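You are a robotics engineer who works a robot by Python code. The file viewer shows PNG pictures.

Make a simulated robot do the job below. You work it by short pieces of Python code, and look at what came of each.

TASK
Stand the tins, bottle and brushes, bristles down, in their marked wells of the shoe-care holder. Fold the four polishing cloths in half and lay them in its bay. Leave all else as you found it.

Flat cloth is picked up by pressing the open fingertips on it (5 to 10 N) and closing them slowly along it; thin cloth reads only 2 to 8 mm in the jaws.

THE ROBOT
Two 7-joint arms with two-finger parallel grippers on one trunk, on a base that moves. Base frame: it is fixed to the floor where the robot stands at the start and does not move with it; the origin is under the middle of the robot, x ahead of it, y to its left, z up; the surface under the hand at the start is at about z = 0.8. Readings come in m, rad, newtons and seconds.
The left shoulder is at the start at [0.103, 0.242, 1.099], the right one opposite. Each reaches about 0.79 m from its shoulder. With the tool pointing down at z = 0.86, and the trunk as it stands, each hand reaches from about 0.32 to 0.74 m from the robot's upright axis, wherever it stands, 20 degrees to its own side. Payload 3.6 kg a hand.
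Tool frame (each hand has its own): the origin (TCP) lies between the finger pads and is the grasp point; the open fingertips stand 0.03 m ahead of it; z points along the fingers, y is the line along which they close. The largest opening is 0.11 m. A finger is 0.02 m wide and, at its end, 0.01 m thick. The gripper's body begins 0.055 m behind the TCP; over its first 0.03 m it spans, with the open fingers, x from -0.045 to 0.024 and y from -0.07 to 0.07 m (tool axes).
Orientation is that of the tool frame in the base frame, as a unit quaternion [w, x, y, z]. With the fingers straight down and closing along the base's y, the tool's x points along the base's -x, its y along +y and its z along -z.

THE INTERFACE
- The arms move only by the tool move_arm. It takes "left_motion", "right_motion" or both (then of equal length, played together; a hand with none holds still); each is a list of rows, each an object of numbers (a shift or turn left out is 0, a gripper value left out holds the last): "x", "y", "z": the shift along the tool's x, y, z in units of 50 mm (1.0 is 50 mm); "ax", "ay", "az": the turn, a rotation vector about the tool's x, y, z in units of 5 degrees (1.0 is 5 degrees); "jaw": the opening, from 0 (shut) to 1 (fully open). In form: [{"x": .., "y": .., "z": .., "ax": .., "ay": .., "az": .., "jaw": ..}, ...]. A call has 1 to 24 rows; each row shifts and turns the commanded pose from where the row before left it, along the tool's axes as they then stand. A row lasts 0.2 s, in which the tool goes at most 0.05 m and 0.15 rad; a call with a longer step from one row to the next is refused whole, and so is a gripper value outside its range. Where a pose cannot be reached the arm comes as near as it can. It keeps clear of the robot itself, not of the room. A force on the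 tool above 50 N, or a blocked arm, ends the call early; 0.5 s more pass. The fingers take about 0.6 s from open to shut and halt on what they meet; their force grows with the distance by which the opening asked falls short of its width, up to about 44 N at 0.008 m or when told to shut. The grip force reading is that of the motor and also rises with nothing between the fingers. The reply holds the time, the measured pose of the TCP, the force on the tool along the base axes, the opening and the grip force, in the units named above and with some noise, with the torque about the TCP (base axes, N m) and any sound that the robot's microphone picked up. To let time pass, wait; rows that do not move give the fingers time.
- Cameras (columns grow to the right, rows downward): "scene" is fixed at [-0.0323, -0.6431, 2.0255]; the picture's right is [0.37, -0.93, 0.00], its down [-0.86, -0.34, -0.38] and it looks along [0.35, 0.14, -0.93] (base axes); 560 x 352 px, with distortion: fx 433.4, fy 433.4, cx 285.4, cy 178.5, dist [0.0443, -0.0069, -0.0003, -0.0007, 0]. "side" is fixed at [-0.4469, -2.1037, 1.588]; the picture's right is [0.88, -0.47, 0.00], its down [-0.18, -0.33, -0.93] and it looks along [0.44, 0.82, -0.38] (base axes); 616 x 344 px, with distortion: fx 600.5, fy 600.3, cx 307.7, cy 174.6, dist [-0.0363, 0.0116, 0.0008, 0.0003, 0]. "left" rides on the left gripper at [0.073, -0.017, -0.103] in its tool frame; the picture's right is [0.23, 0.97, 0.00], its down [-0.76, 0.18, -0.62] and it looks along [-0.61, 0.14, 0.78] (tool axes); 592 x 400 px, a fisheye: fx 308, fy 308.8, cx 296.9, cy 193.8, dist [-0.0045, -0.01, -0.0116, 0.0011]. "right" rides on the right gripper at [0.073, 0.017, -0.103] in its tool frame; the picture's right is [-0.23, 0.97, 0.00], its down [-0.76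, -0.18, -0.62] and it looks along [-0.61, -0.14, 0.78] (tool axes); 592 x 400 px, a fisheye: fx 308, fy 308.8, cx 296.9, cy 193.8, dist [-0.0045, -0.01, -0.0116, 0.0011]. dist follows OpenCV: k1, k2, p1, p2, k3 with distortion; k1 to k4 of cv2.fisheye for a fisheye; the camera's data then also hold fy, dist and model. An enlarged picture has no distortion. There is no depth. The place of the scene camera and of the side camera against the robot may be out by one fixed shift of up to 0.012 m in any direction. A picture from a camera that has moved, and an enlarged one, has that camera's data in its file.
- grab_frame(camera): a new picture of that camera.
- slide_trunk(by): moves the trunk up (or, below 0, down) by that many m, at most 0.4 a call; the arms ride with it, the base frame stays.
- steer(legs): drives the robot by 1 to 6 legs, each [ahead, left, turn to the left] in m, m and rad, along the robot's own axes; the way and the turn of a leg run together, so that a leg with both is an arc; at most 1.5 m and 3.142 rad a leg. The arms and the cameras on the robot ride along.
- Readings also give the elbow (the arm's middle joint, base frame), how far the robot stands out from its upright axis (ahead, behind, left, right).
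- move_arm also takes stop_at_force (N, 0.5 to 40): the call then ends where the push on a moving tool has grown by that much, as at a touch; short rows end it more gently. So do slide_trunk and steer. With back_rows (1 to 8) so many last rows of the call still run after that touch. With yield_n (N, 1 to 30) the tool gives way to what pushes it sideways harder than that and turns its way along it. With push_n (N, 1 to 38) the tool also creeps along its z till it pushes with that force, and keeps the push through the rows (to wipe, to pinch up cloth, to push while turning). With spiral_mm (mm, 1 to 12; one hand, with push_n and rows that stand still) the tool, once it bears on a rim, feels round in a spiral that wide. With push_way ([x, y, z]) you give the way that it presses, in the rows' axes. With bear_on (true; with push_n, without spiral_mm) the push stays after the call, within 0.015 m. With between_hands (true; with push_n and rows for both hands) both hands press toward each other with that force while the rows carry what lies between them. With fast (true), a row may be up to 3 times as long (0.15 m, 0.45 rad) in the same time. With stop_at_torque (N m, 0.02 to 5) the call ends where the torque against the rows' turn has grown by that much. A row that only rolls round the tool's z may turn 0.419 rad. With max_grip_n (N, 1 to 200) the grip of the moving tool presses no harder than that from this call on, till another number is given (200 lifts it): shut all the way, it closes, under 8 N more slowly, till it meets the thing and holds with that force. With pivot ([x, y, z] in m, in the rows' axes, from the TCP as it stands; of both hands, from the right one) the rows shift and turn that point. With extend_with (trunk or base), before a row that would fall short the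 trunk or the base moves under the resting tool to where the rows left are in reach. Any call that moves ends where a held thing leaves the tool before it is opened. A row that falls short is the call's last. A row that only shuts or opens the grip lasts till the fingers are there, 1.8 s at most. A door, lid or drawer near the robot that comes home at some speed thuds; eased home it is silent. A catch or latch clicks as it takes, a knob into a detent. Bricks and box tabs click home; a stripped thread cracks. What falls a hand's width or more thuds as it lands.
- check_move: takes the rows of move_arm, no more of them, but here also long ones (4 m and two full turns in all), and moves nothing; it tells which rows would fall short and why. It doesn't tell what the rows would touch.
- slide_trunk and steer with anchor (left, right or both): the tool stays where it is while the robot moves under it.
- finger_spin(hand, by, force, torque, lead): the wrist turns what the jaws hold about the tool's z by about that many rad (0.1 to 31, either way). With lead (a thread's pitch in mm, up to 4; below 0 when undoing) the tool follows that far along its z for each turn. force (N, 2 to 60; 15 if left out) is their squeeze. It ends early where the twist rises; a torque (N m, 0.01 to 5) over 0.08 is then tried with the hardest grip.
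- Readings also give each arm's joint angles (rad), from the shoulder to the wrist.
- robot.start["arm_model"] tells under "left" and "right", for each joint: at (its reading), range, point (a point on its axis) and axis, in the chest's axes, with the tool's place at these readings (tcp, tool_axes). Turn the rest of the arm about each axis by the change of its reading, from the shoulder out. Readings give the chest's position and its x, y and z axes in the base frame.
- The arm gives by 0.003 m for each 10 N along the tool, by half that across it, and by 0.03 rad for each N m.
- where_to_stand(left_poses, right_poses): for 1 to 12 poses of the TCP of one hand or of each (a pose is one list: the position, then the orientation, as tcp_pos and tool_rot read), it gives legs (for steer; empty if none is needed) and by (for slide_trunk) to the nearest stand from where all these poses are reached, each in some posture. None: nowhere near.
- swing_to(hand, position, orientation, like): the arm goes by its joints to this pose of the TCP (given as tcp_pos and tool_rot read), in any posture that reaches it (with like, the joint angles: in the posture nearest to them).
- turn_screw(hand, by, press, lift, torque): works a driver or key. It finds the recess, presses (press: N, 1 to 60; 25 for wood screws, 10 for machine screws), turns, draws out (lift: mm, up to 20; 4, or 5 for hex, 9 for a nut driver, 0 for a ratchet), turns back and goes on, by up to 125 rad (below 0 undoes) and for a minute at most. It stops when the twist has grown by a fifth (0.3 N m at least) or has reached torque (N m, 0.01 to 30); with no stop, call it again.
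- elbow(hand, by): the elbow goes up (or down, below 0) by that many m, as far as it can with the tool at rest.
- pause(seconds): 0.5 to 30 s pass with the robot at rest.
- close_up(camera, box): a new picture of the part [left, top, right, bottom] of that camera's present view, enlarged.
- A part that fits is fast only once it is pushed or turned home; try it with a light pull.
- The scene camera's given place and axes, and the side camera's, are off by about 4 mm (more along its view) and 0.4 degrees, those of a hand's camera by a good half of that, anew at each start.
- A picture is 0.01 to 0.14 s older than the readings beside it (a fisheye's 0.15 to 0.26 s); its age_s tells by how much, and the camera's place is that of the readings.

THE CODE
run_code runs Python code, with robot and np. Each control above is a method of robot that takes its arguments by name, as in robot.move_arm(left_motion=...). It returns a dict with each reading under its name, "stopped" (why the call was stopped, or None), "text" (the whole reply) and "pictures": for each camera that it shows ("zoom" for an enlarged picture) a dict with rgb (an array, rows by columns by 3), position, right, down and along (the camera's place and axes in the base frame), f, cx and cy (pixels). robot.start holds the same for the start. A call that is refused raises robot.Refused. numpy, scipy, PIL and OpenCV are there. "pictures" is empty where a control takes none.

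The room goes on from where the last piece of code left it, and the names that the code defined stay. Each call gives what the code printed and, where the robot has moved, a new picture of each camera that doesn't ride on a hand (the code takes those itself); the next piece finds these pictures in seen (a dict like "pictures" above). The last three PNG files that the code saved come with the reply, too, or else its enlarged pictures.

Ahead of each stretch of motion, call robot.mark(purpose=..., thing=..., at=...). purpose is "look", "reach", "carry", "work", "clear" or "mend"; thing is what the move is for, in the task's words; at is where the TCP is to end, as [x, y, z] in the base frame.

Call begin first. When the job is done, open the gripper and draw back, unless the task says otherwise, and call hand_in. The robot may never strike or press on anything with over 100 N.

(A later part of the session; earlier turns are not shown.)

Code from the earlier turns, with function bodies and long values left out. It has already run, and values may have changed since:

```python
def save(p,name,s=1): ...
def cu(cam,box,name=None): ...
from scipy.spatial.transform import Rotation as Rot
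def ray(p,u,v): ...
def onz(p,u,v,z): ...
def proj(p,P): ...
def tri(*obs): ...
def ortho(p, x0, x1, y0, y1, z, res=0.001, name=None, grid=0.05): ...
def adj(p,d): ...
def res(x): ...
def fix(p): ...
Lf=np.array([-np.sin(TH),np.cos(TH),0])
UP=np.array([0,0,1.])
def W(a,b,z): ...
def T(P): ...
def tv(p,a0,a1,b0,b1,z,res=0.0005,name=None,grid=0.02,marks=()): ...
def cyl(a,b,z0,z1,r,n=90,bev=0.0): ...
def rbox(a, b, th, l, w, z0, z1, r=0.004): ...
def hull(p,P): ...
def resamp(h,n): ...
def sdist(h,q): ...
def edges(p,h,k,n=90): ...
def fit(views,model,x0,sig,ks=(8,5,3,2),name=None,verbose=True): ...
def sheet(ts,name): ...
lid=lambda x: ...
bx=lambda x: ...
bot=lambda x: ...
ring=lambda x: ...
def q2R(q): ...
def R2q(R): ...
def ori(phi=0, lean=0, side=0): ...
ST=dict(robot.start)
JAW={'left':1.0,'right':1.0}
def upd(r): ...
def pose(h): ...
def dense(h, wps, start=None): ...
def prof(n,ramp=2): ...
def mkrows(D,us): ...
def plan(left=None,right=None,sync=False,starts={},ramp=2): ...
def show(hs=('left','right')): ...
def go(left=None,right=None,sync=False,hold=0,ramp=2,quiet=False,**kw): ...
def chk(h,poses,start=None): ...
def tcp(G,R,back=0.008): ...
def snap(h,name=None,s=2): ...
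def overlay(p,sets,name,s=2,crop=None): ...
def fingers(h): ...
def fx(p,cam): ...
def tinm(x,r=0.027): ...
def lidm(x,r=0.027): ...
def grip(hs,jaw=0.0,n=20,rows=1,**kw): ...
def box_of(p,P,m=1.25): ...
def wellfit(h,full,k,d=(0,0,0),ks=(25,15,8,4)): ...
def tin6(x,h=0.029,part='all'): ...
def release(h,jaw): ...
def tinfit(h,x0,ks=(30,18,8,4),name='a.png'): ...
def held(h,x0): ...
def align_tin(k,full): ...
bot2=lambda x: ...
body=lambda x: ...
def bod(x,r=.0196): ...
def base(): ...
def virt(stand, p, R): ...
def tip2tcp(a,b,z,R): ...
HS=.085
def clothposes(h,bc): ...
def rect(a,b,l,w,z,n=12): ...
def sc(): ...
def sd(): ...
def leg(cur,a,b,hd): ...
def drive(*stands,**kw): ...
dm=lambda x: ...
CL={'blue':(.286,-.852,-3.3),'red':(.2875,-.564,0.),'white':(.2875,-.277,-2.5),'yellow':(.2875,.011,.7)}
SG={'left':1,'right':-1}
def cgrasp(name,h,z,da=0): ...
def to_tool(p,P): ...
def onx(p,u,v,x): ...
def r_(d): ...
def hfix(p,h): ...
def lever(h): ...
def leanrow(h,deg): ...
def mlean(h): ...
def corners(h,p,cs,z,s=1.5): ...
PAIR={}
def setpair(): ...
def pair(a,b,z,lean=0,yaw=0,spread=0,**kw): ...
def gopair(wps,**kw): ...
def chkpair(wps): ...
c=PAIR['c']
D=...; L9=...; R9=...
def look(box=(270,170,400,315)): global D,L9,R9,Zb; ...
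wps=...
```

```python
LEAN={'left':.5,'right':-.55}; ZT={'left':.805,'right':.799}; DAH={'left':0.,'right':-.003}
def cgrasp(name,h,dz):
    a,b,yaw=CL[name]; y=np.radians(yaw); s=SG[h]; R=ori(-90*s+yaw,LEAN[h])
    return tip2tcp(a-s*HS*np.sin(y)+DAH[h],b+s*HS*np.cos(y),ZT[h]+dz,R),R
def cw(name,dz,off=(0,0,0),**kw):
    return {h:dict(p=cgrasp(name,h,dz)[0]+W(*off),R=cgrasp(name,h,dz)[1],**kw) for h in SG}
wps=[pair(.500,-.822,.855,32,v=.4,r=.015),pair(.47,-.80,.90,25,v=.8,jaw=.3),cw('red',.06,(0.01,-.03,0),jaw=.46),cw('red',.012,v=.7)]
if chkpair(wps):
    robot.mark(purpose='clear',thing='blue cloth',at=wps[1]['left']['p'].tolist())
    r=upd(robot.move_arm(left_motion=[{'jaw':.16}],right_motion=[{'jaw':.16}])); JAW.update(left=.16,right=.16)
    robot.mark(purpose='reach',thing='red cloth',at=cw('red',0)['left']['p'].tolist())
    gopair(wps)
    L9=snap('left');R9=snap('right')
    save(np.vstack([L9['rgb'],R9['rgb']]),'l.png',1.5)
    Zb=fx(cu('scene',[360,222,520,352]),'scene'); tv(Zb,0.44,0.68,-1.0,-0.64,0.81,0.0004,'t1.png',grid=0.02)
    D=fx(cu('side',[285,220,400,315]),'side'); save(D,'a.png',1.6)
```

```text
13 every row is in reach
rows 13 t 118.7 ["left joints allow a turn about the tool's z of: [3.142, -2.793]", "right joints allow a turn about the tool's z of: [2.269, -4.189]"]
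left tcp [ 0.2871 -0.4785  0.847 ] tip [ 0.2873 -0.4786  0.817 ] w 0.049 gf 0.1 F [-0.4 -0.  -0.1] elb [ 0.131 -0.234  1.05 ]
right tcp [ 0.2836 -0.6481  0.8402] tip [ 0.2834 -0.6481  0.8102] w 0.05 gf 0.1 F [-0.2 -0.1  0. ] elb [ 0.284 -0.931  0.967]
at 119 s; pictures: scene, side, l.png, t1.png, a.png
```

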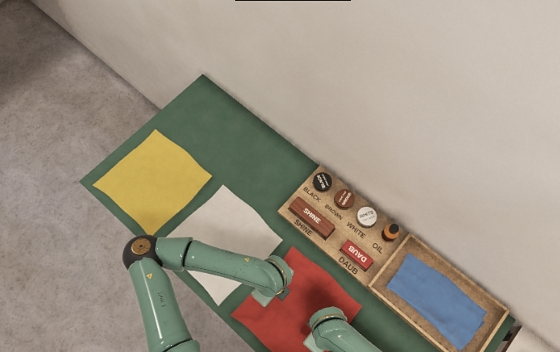

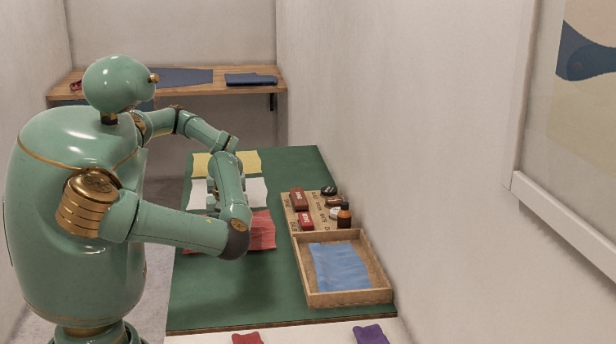

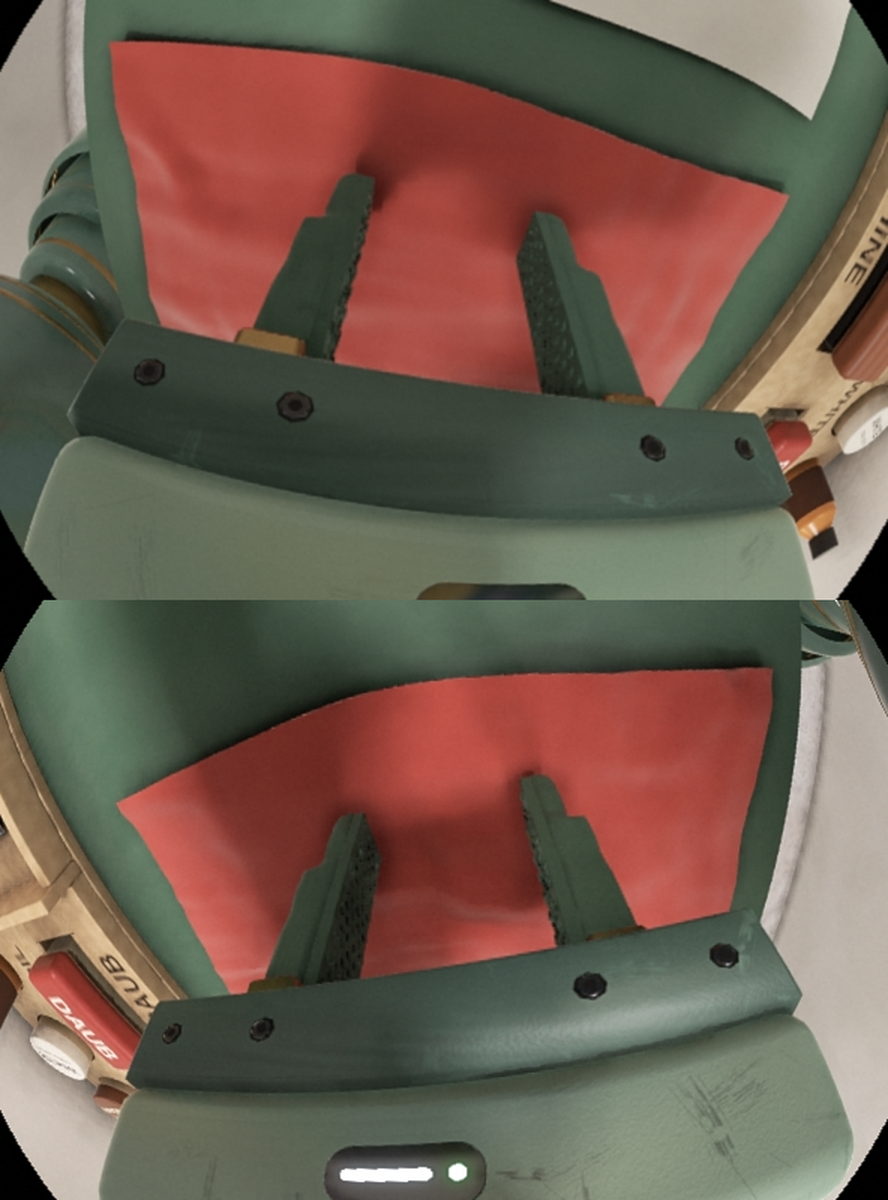

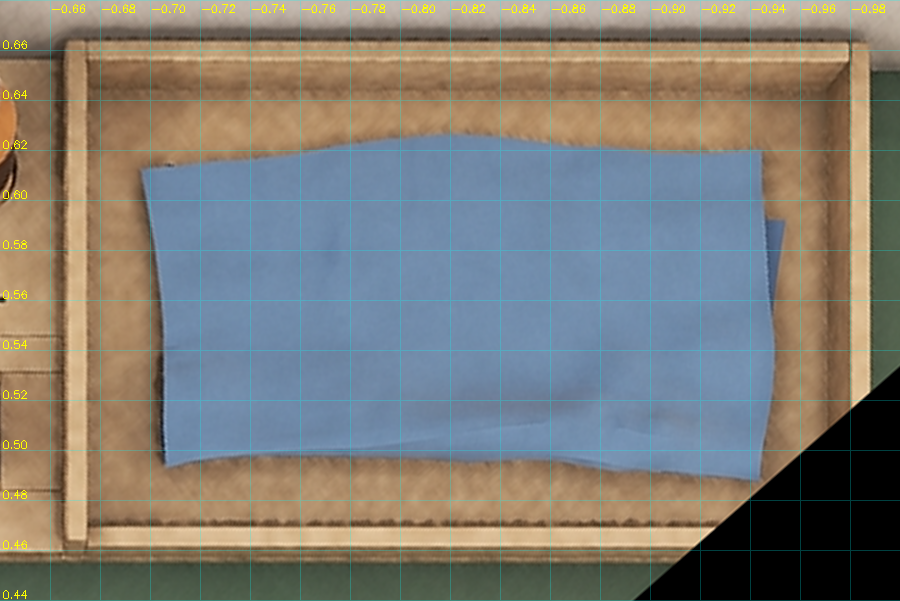

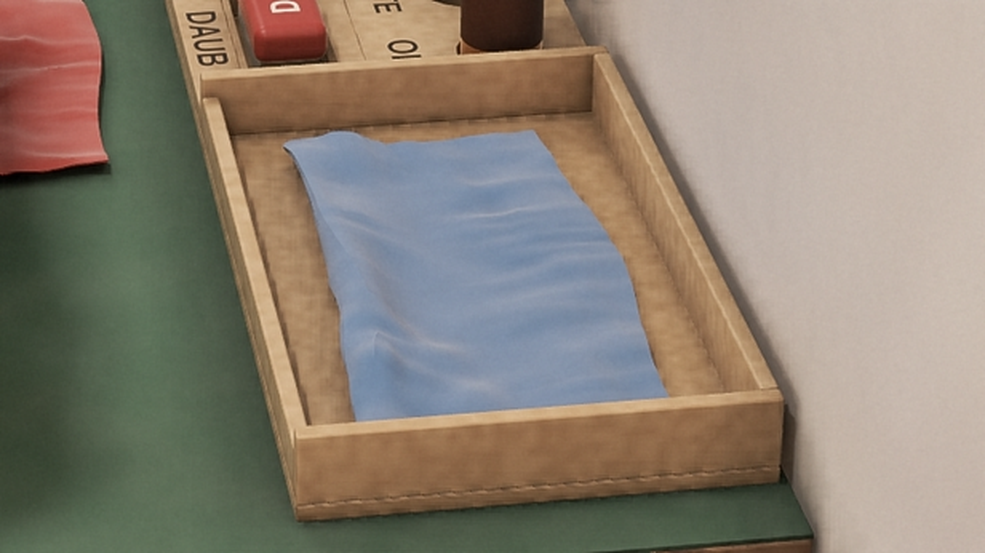

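```python
corners('left',L9,((110,42),(790,196)),.8085); corners('right',R9,((117,204),(773,68)),.804)
pr,Rr=pose('right'); Rq=ori(90,-.5)
q=tip2tcp(.524,-.924,.822,Rq)
robot.mark(purpose='mend',thing='blue cloth',at=(q-UP*.012).tolist())
go(right=[dict(p=pr+W(.02,-.02,.07),R=Rq,r=.04),dict(p=q+W(-.01,.01,.065),jaw=.04,r=.03),dict(p=q,v=.6)],quiet=True)
go(right=[dict(p=q-UP*.02,R=Rq,v=.2)],stop_at_force=2.5)
R9=snap('right','r.png',1.5)
```

```text
left [array([ 0.0428, -0.1255,  0.0374]), array([0.0411, 0.1309, 0.0394])]
right [array([ 0.0393, -0.1264,  0.0353]), array([0.0357, 0.126 , 0.0371])]
STOPPED stopped in row 4 (right hand): the force on the tool changed by as much as was asked; the commanded pose now lies on the row's line, as far along as the tool got
rows 4 t 123.5 ["right joints allow a turn about the tool's z of: [3.142, -2.967]", "stopped in row 4 (right hand): the force on the tool changed by as much as was asked; the commanded pose now lies on the row's line, as far along as the tool got"]
right tcp [ 0.5241 -0.9242  0.8365] tip [ 0.5239 -0.9242  0.8065] w 0.0034 gf 0.1 F [0.3 0.2 1.3] elb [ 0.288 -1.081  0.978]
at 123 s; pictures: scene, side, r.png
```

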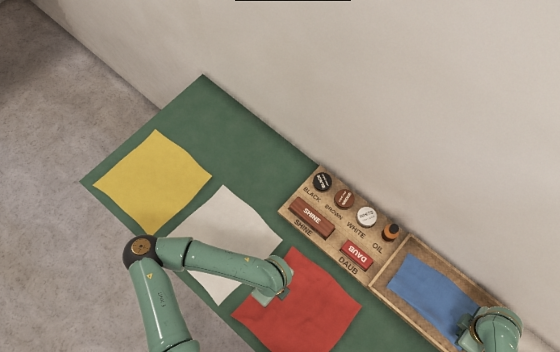

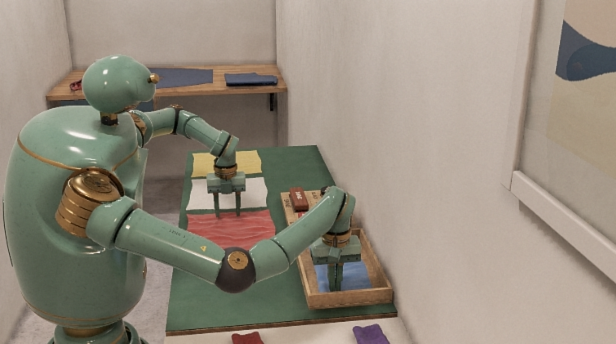

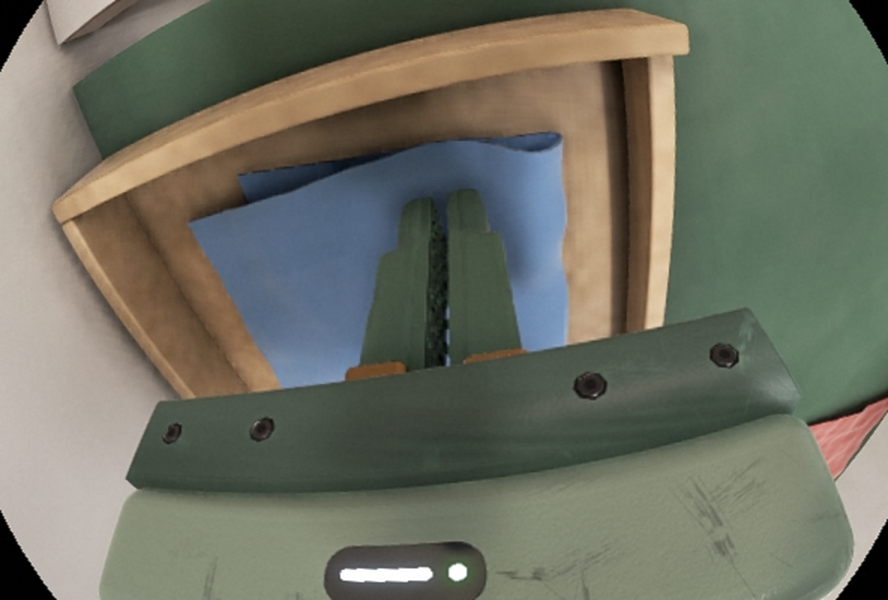

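```python
pr,Rr=pose('right')
c0=[T(onz(R9,u/1.5,v/1.5,.809)) for u,v in((190,223),(239,175),(562,135))]; print(np.array(c0))
robot.mark(purpose='mend',thing='blue cloth',at=(pr+W(-.022,0,0)).tolist())
go(right=[dict(p=pr+W(-.022,0,0),R=Rr,v=.13)],ramp=1,push_n=2)
R9=snap('right','r.png',1.5)
```

```text
[[ 0.6132 -0.9477  0.809 ]
 [ 0.5854 -0.9586  0.809 ]
 [ 0.4832 -0.9462  0.809 ]]
rows 5 t 124.8 ["right joints allow a turn about the tool's z of: [3.142, -3.142]"]
right tcp [ 0.5022 -0.924   0.8365] tip [ 0.5019 -0.924   0.8065] w 0.0034 gf 0.1 F [ 0.9 -0.2  2.1] elb [ 0.278 -1.098  0.972]
at 125 s; pictures: scene, side, r.png
```

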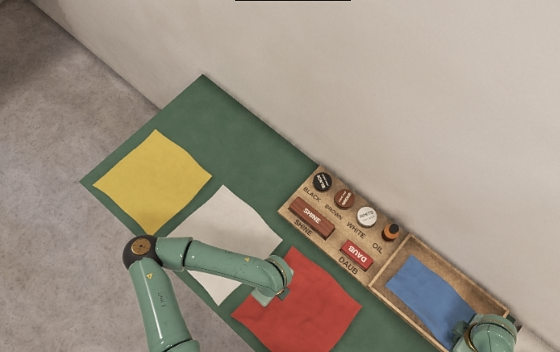

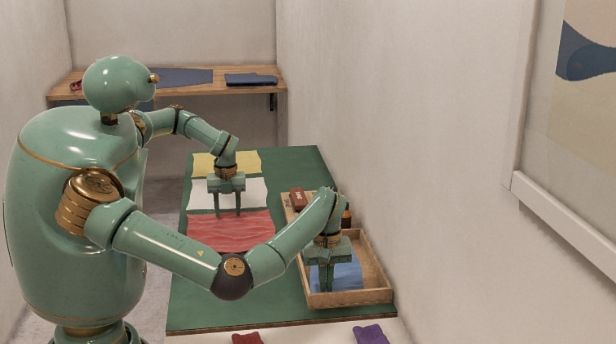

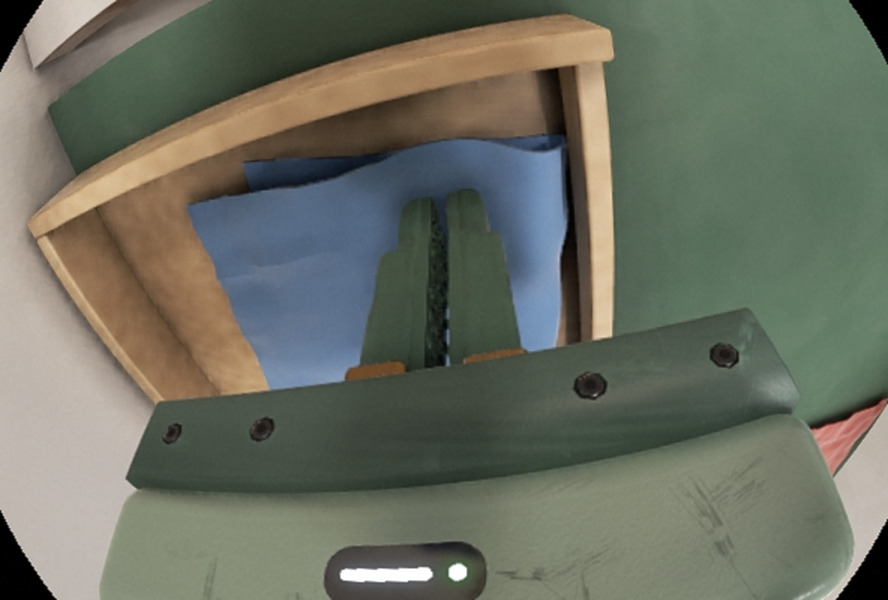

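```python
pr,Rr=pose('right')
robot.mark(purpose='mend',thing='blue cloth',at=(pr+W(.02,0,0)).tolist())
go(right=[dict(p=pr+W(.021,0,0),R=Rr,v=.13)],ramp=1,push_n=2)
R10=snap('right','r.png',1.5)
print(np.array([T(onz(R9,u/1.5,v/1.5,.809)) for u,v in((190,205),(245,163),(564,137))]))
```

```text
rows 5 t 126.2 ["right joints allow a turn about the tool's z of: [3.142, -2.967]"]
right tcp [ 0.5225 -0.9238  0.8365] tip [ 0.5222 -0.9238  0.8065] w 0.0034 gf 0.0 F [-0.9  0.   2.4] elb [ 0.287 -1.083  0.978]
[[ 0.5875 -0.9541  0.809 ]
 [ 0.5597 -0.9616  0.809 ]
 [ 0.461  -0.9453  0.809 ]]
at 126 s; pictures: scene, side, r.png
```

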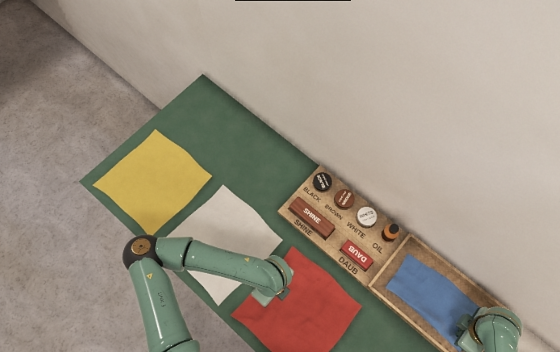

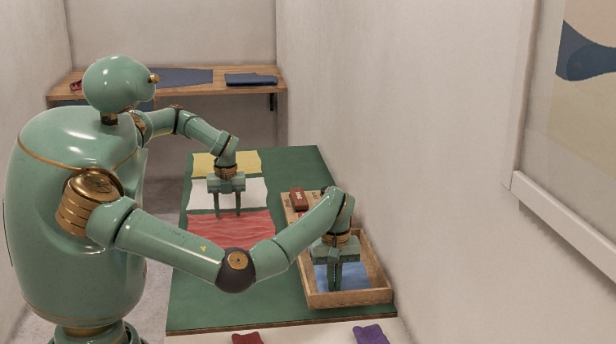

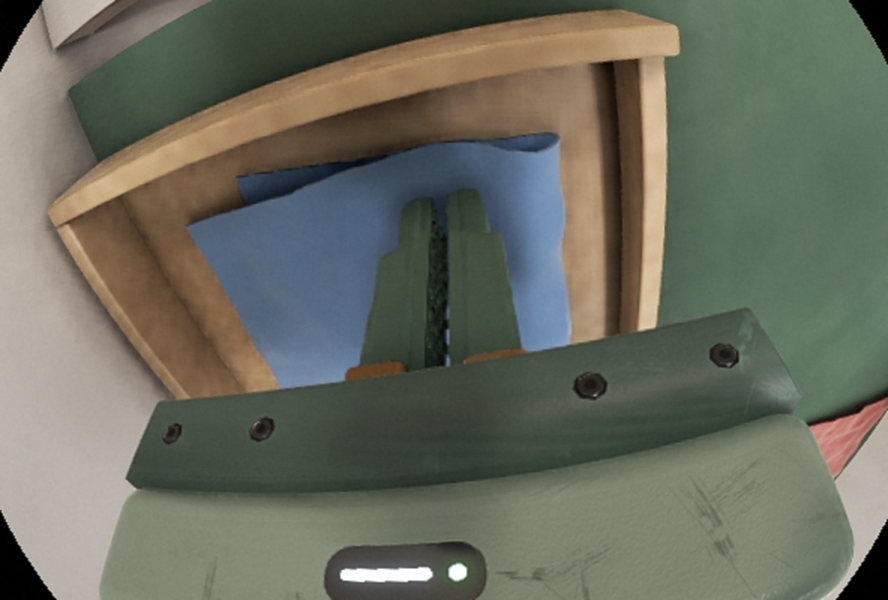

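```python
import time
pr,Rr=pose('right'); pl,Rl=pose('left')
Sr=ori(90,LEAN['right']); Sl=ori(-90,LEAN['left'])
qr=W(.2836+.007,-.6481,.8335); ql=W(.2871+.010,-.4785,.8395)
robot.mark(purpose='reach',thing='red cloth',at=(qr-UP*.003).tolist())
go(right=[dict(p=pr+UP*.085,R=Rr,v=.7,r=.03),dict(p=qr+W(.03,-.03,.07),R=Sr,jaw=.46),dict(p=qr+UP*.012,v=.8,r=0),dict(p=qr,v=.3)],
   left=[dict(p=ql+UP*.006,R=Sl,r=.002),dict(p=ql)])
def press(n=5,f=8):
    r=upd(robot.move_arm(left_motion=[{}]*n,right_motion=[{}]*n,push_n=f)); show(); print(r['stopped'],{h:(round(lever(h),4),round(mlean(h),2)) for h in SG})
robot.mark(purpose='work',thing='red cloth',at=(qr-UP*.003).tolist())
press()
```

```text
rows 14 t 129.5 ["left joints allow a turn about the tool's z of: [3.142, -2.793]", "right joints allow a turn about the tool's z of: [2.269, -4.014]"]
left tcp [ 0.2974 -0.4784  0.84  ] tip [ 0.2977 -0.4785  0.81  ] w 0.049 gf 0.1 F [-0.2  0.2  0.1] elb [ 0.137 -0.237  1.045]
right tcp [ 0.2915 -0.648   0.8316] tip [ 0.2911 -0.6479  0.8016] w 0.0513 gf 0.1 F [-0.2 -0.1  0. ] elb [ 0.291 -0.935  0.981]
left tcp [ 0.2971 -0.4788  0.8343] tip [ 0.2974 -0.4788  0.8043] w 0.049 gf 0.0 F [-1.6  1.2  9.9] elb [ 0.137 -0.236  1.043]
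right tcp [ 0.2916 -0.6475  0.8278] tip [ 0.2915 -0.6474  0.7978] w 0.0503 gf 0.0 F [ 1.5 -0.9  8.9] elb [ 0.291 -0.935  0.978]
None {'left': (np.float64(-0.0001), np.float64(0.51)), 'right': (np.float64(-0.0134), np.float64(-0.19))}
at 131 s; pictures: scene, side
```

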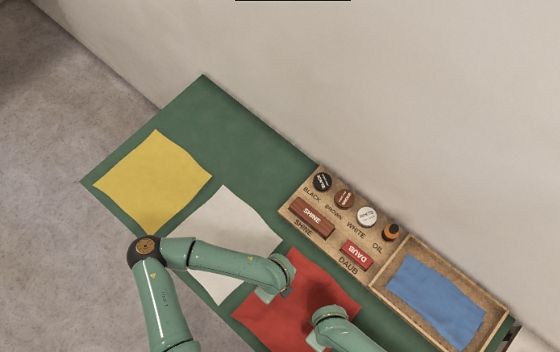

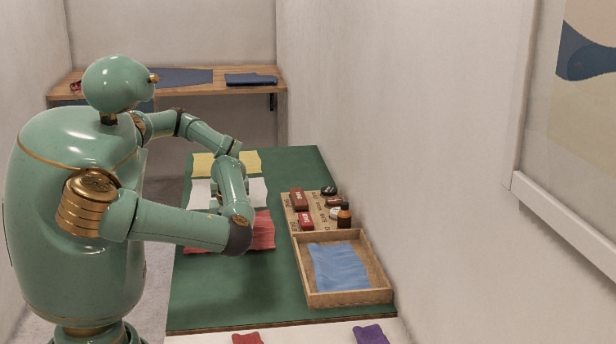

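```python
import os,glob
print('since first file', (time.time()-min(os.path.getmtime(f) for f in glob.glob('*.png')))/60, 'min')
def level(f=8):
    for it in range(3):
        lv={h:lever(h) for h in SG}
        if max(abs(v) for v in lv.values())<.010: return True
        r=upd(robot.move_arm(**{h+'_motion':[leanrow(h,float(np.clip(lv[h]*(20 if abs(lv[h])<.024 else 25),-.75,.75))) if abs(lv[h])>.006 else {},{}] for h in SG},push_n=f))
        print({h:(round(float(lever(h)),4),round(float(mlean(h)),2),ST[h+'_force'][2]) for h in SG})
    return max(abs(lever(h)) for h in SG)<.013
def pinch(j0=.46,n=8):
    rows=[{'jaw':float(j)} for j in np.linspace(j0,0,n+1)[1:]]+[{'jaw':0.0}]
    r=upd(robot.move_arm(left_motion=rows,right_motion=rows,push_n=8)); JAW.update(left=0,right=0); show(); print(r['stopped'],r['time_s'])
    global L9,R9
    L9=snap('left');R9=snap('right')
    save(np.vstack([L9['rgb'],R9['rgb']]),'l.png',1.5)
if level(): pinch()
```

```text
since first file 30.085150476296743 min
{'left': (0.0002, 0.51, 6.2), 'right': (0.0164, -0.55, 5.9)}
{'left': (-0.0044, 0.51, 9.7), 'right': (-0.0169, -0.16, 7.5)}
{'left': (0.0018, 0.51, 6.7), 'right': (-0.0103, -0.16, 8.1)}
left tcp [ 0.2968 -0.4791  0.8343] tip [ 0.2972 -0.4791  0.8043] w 0.002 gf 43.6 F [-0.3 -0.7  8.4] elb [ 0.137 -0.237  1.043]
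right tcp [ 0.2917 -0.6476  0.8279] tip [ 0.2916 -0.6475  0.7979] w 0.002 gf 36.3 F [1.8 1.3 7.8] elb [ 0.29  -0.935  0.978]
None 136.2
at 136 s; pictures: scene, side, l.png
```

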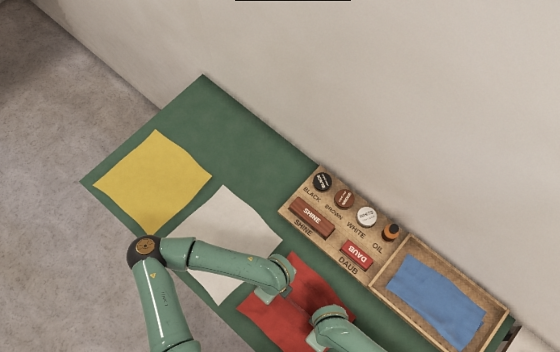

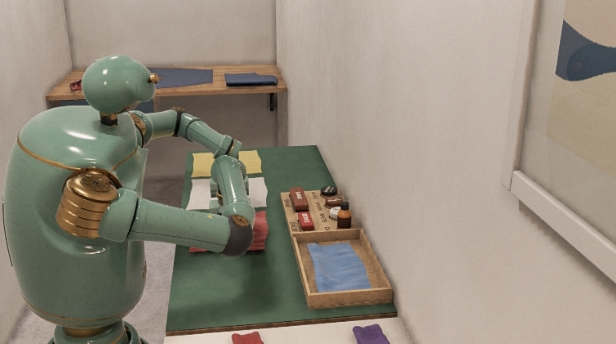

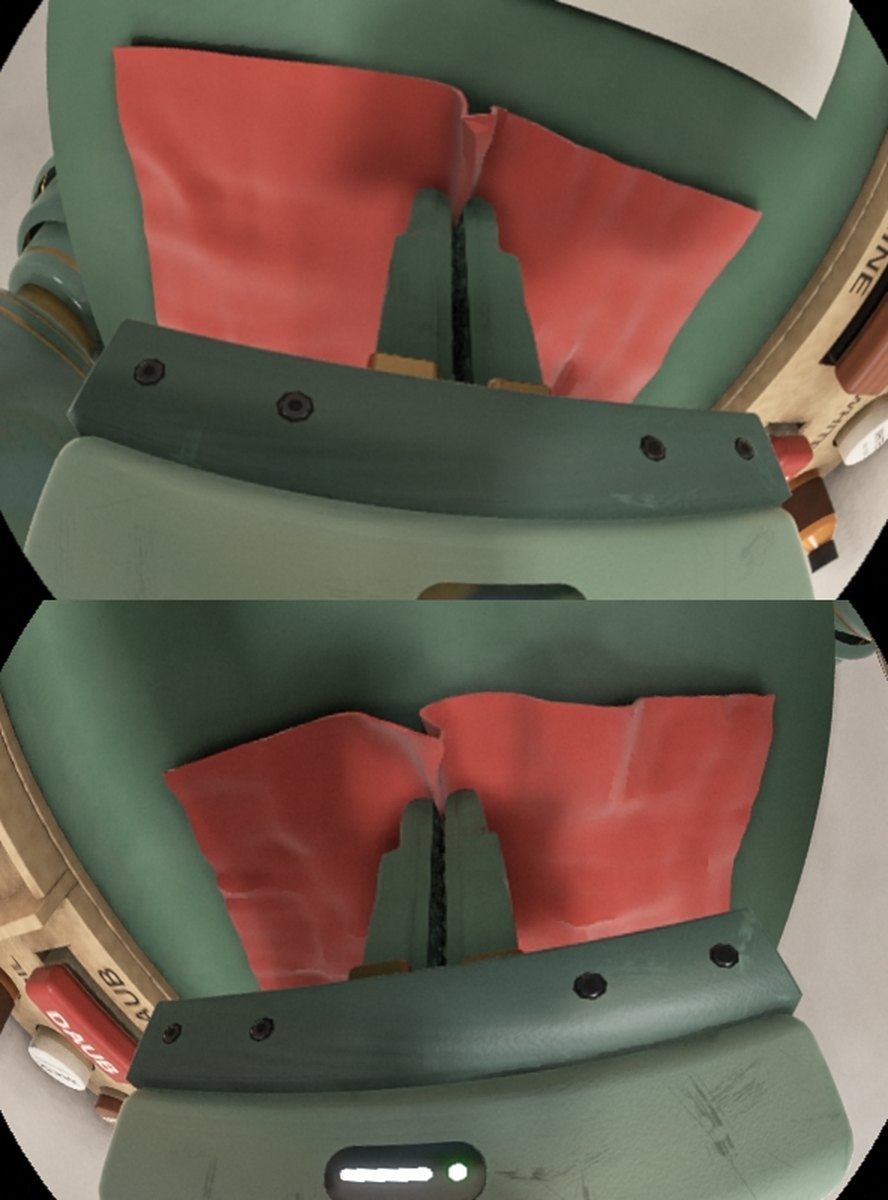

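```python
corners('left',L9,((114,47),(762,213)),.8085); corners('right',R9,((165,173),(775,96)),.803)
zl=cu('left',[230,40,390,200]); zr=cu('right',[215,50,375,210]); save(np.hstack([zl['rgb'],zr['rgb']]),'a.png')
setpair(); c=PAIR['c']
chkpair([pair(c[0],c[1],.96,0,PAIR['yaw'],v=.55,r=.05),pair(.50,-.79,.975,28,0,v=.7),pair(.612,-.822,.95,32,0,v=.45),pair(.51,-.822,.825,32)])
```

```text
left [array([ 0.0435, -0.1134,  0.0244]), array([0.0331, 0.1085, 0.0272])]
right [array([ 0.0455, -0.0868,  0.0245]), array([0.0293, 0.1176, 0.0252])]
pair [ 0.2944 -0.5633  0.8011] -1.8921016735505614 0.16851098322262334
25 every row is in reach
at 136 s; pictures: scene, side, a.png
```

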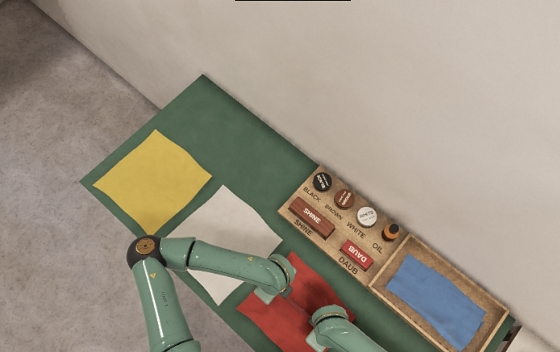

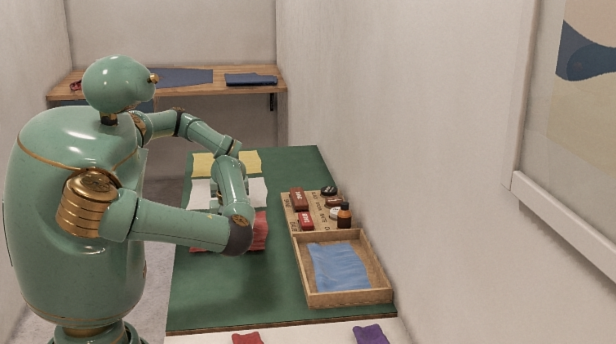

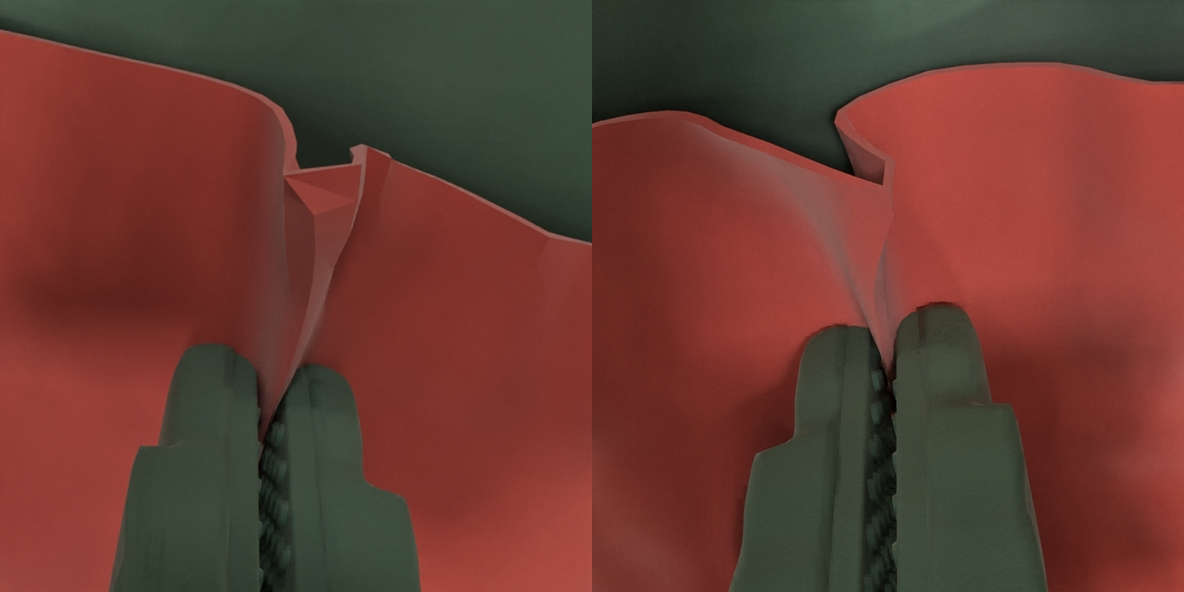

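```python
robot.mark(purpose='carry',thing='red cloth',at=pair(.512,-.822,.828,32)['left']['p'].tolist())
gopair([pair(c[0],c[1],.965,0,PAIR['yaw'],v=.6,r=.05),pair(.49,-.80,.98,26,0,v=.85),pair(.615,-.822,.955,32,0,v=.55)])
look()
```

```text
rows 20 t 140.7 ["left joints allow a turn about the tool's z of: [2.967, -3.491]", "right joints allow a turn about the tool's z of: [3.84, -2.793]"]
left tcp [ 0.6011 -0.7368  0.9819] tip [ 0.6169 -0.737   0.9564] w 0.002 gf 44.2 F [-1.  -4.1 -0.2] elb [ 0.324 -0.517  1.071]
right tcp [ 0.5988 -0.9074  0.9707] tip [ 0.6144 -0.9074  0.9451] w 0.002 gf 36.2 F [-0.2  4.4  0.4] elb [ 0.3   -1.074  1.005]
at 142 s; pictures: scene, side, l.png, a.png
```

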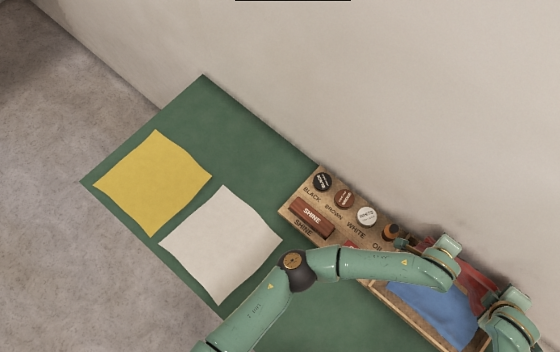

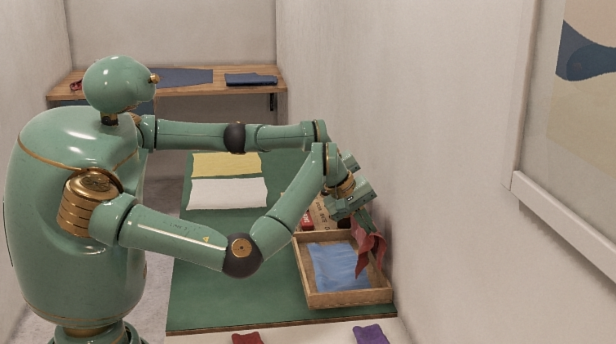

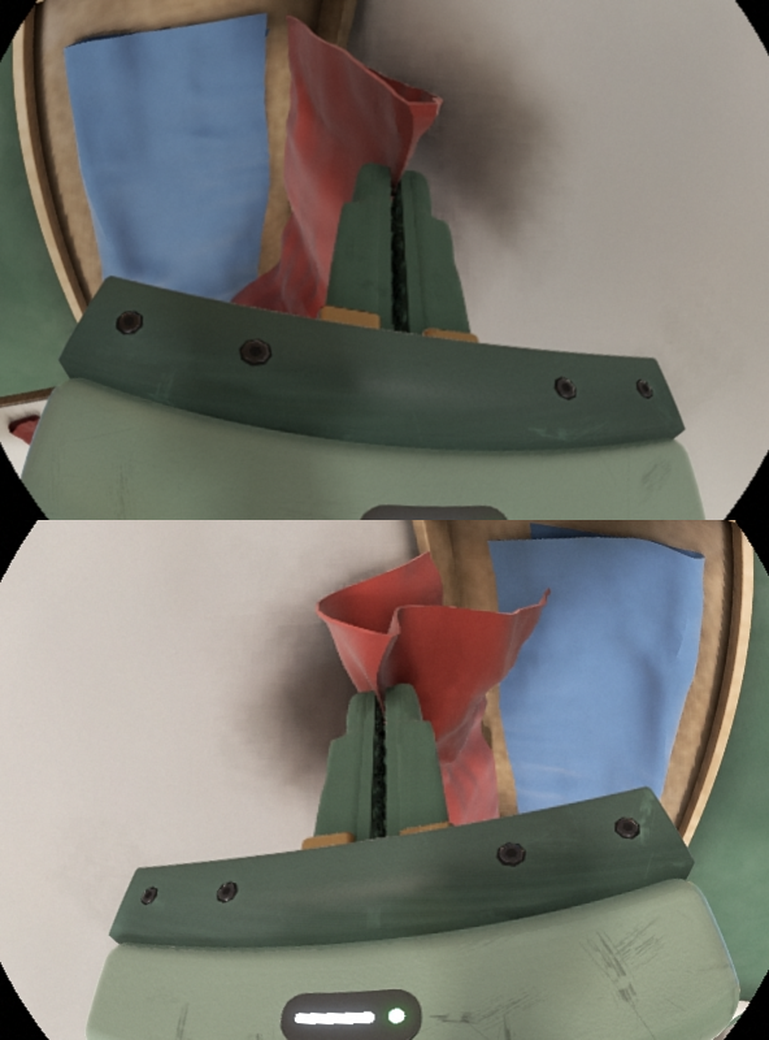

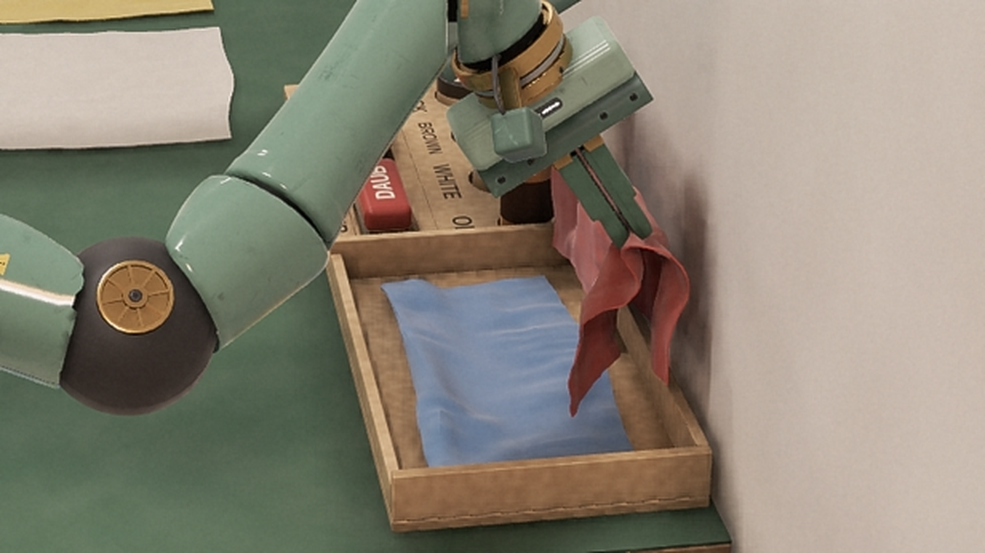

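```python
gopair([pair(.615,-.822,.945,32,0,spread=-.0012,v=.2)])
look()
```

```text
rows 3 t 143.8 ["left joints allow a turn about the tool's z of: [2.967, -3.491]", "right joints allow a turn about the tool's z of: [3.84, -2.793]"]
left tcp [ 0.6002 -0.7372  0.972 ] tip [ 0.6161 -0.737   0.9466] w 0.002 gf 44.4 F [-0.9 -0.5  0.1] elb [ 0.324 -0.517  1.066]
right tcp [ 0.6    -0.9048  0.9678] tip [ 0.6158 -0.9049  0.9423] w 0.002 gf 35.4 F [-0.2  0.5  0. ] elb [ 0.299 -1.073  1.004]
at 144 s; pictures: scene, side, l.png, a.png
```

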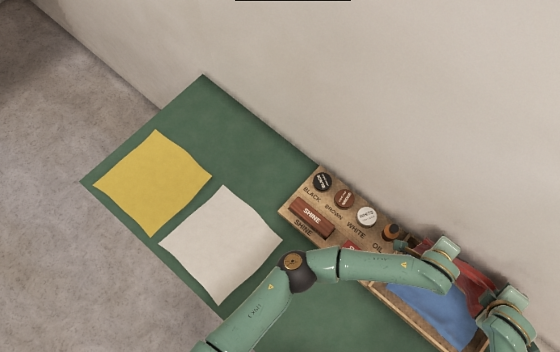

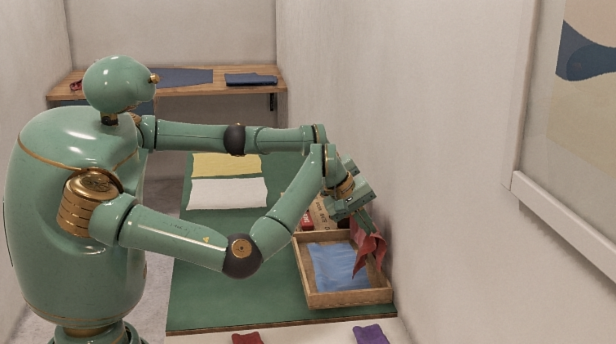

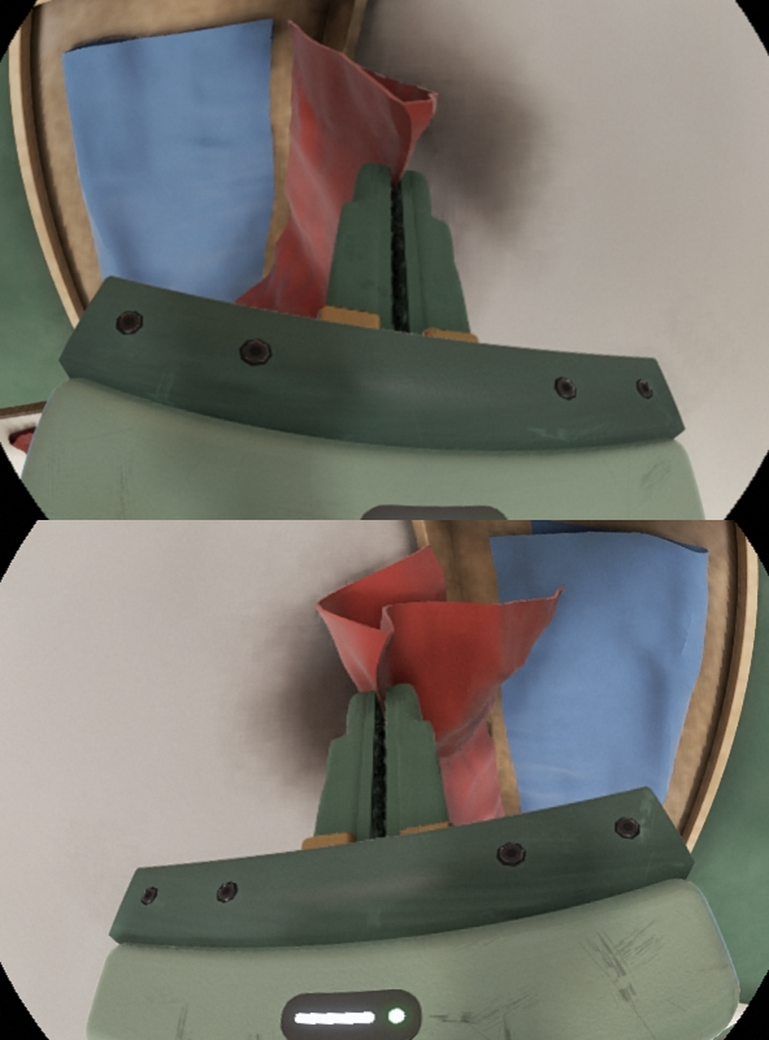

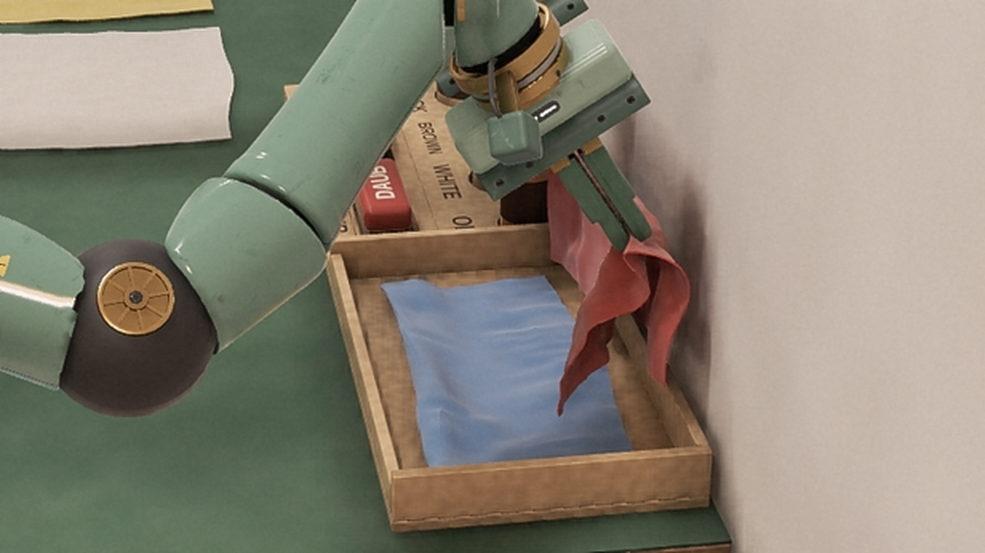

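```python
for nm,obs in(('near-right',((D,560/1.6,415/1.6),(R9,562/1.3,69/1.3))),('far-right',((D,666/1.6,385/1.6),(R9,430/1.3,25/1.3))),('near-left',((D,552/1.6,260/1.6),(hfix(L9,'left'),289/1.3,20/1.3)))):
    X,e=tri(*obs); print(nm,T(X),e)
chkpair([pair(.637,-.822,.935,40,spread=-.0012),pair(.595,-.822,.912,40,spread=-.0012),pair(.51,-.822,.83,32,spread=-.0012)])
```

```text
near-right [ 0.5697 -0.9213  0.8338] [0.0014, 0.0014]
far-right [ 0.6265 -0.9535  0.8682] [0.0026, 0.0026]
near-left [ 0.6148 -0.6982  0.8242] [0.0008, 0.0008]
6 every row is in reach
at 144 s; pictures: scene, side
```

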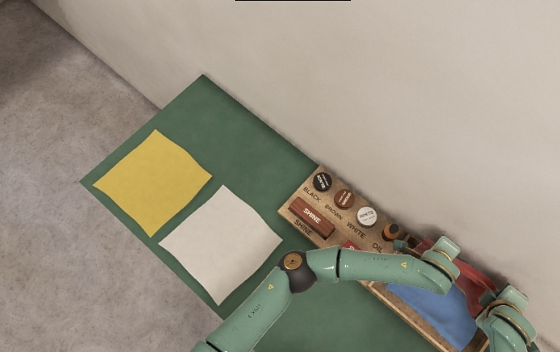

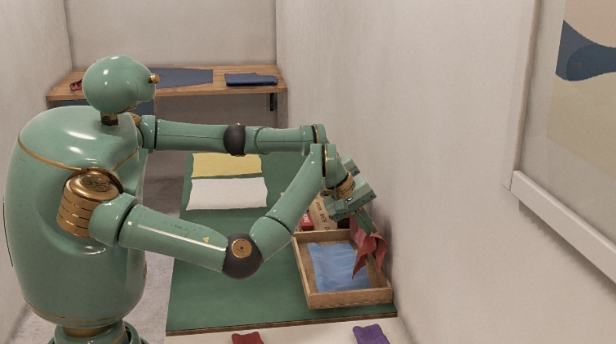

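```python
SP=-.0015
gopair([pair(.637,-.822,.938,40,spread=SP,v=.4,r=.006),pair(.635,-.822,.917,40,spread=SP,v=.3,r=.006),pair(.583,-.822,.905,38,spread=SP,v=.3)])
look()
```

```text
rows 10 t 146.5 ["left joints allow a turn about the tool's z of: [3.142, -3.491]", "right joints allow a turn about the tool's z of: [4.014, -2.967]"]
left tcp [ 0.5646 -0.7392  0.9314] tip [ 0.583  -0.7391  0.9077] w 0.002 gf 43.9 F [-1.   0.4 -0.2] elb [ 0.316 -0.487  1.028]
right tcp [ 0.5643 -0.9045  0.9248] tip [ 0.5829 -0.9045  0.9013] w 0.002 gf 36.3 F [0.  0.  0.1] elb [ 0.27  -1.104  0.958]
at 147 s; pictures: scene, side, l.png, a.png
```

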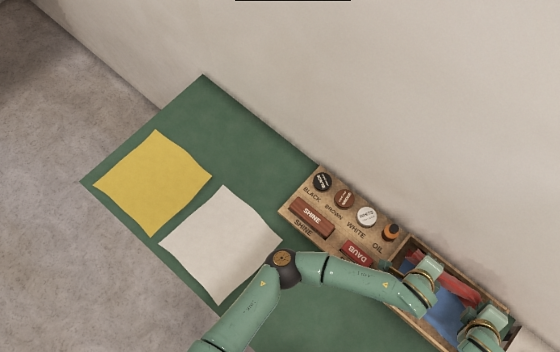

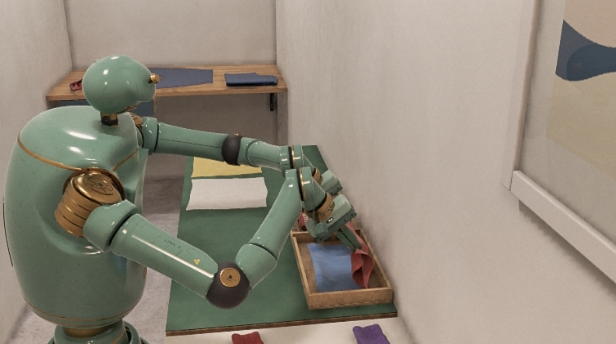

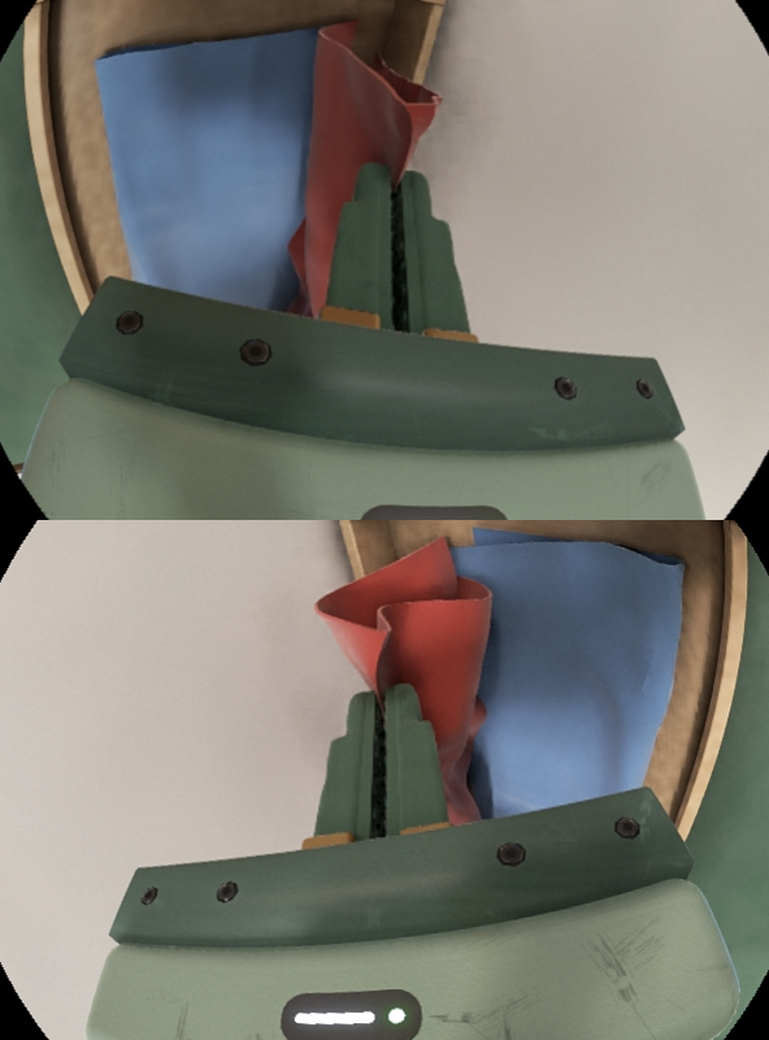

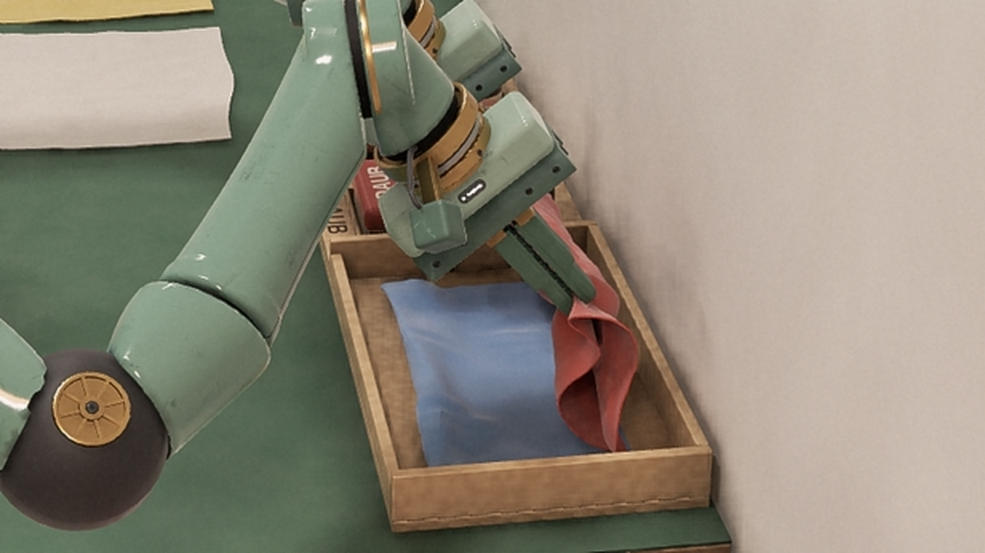

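```python
w2=pair(.511,-.822,.832,32,spread=SP,v=.35); w2['right']['p']+=UP*.004; w2['left']['p']-=UP*.003
gopair([pair(.547,-.822,.866,35,spread=SP,v=.35),w2])
look()
```

```text
rows 8 t 148.7 ["left joints allow a turn about the tool's z of: [3.491, -3.316]", "right joints allow a turn about the tool's z of: [3.665, -3.142]"]
left tcp [ 0.4955 -0.7399  0.8577] tip [ 0.5114 -0.74    0.8323] w 0.002 gf 44.5 F [-0.7  0.2  0.1] elb [ 0.3   -0.469  0.985]
right tcp [ 0.4943 -0.9042  0.8592] tip [ 0.5103 -0.9042  0.8338] w 0.002 gf 36.0 F [ 0.1 -0.1  0.2] elb [ 0.235 -1.126  0.921]
at 149 s; pictures: scene, side, l.png, a.png
```

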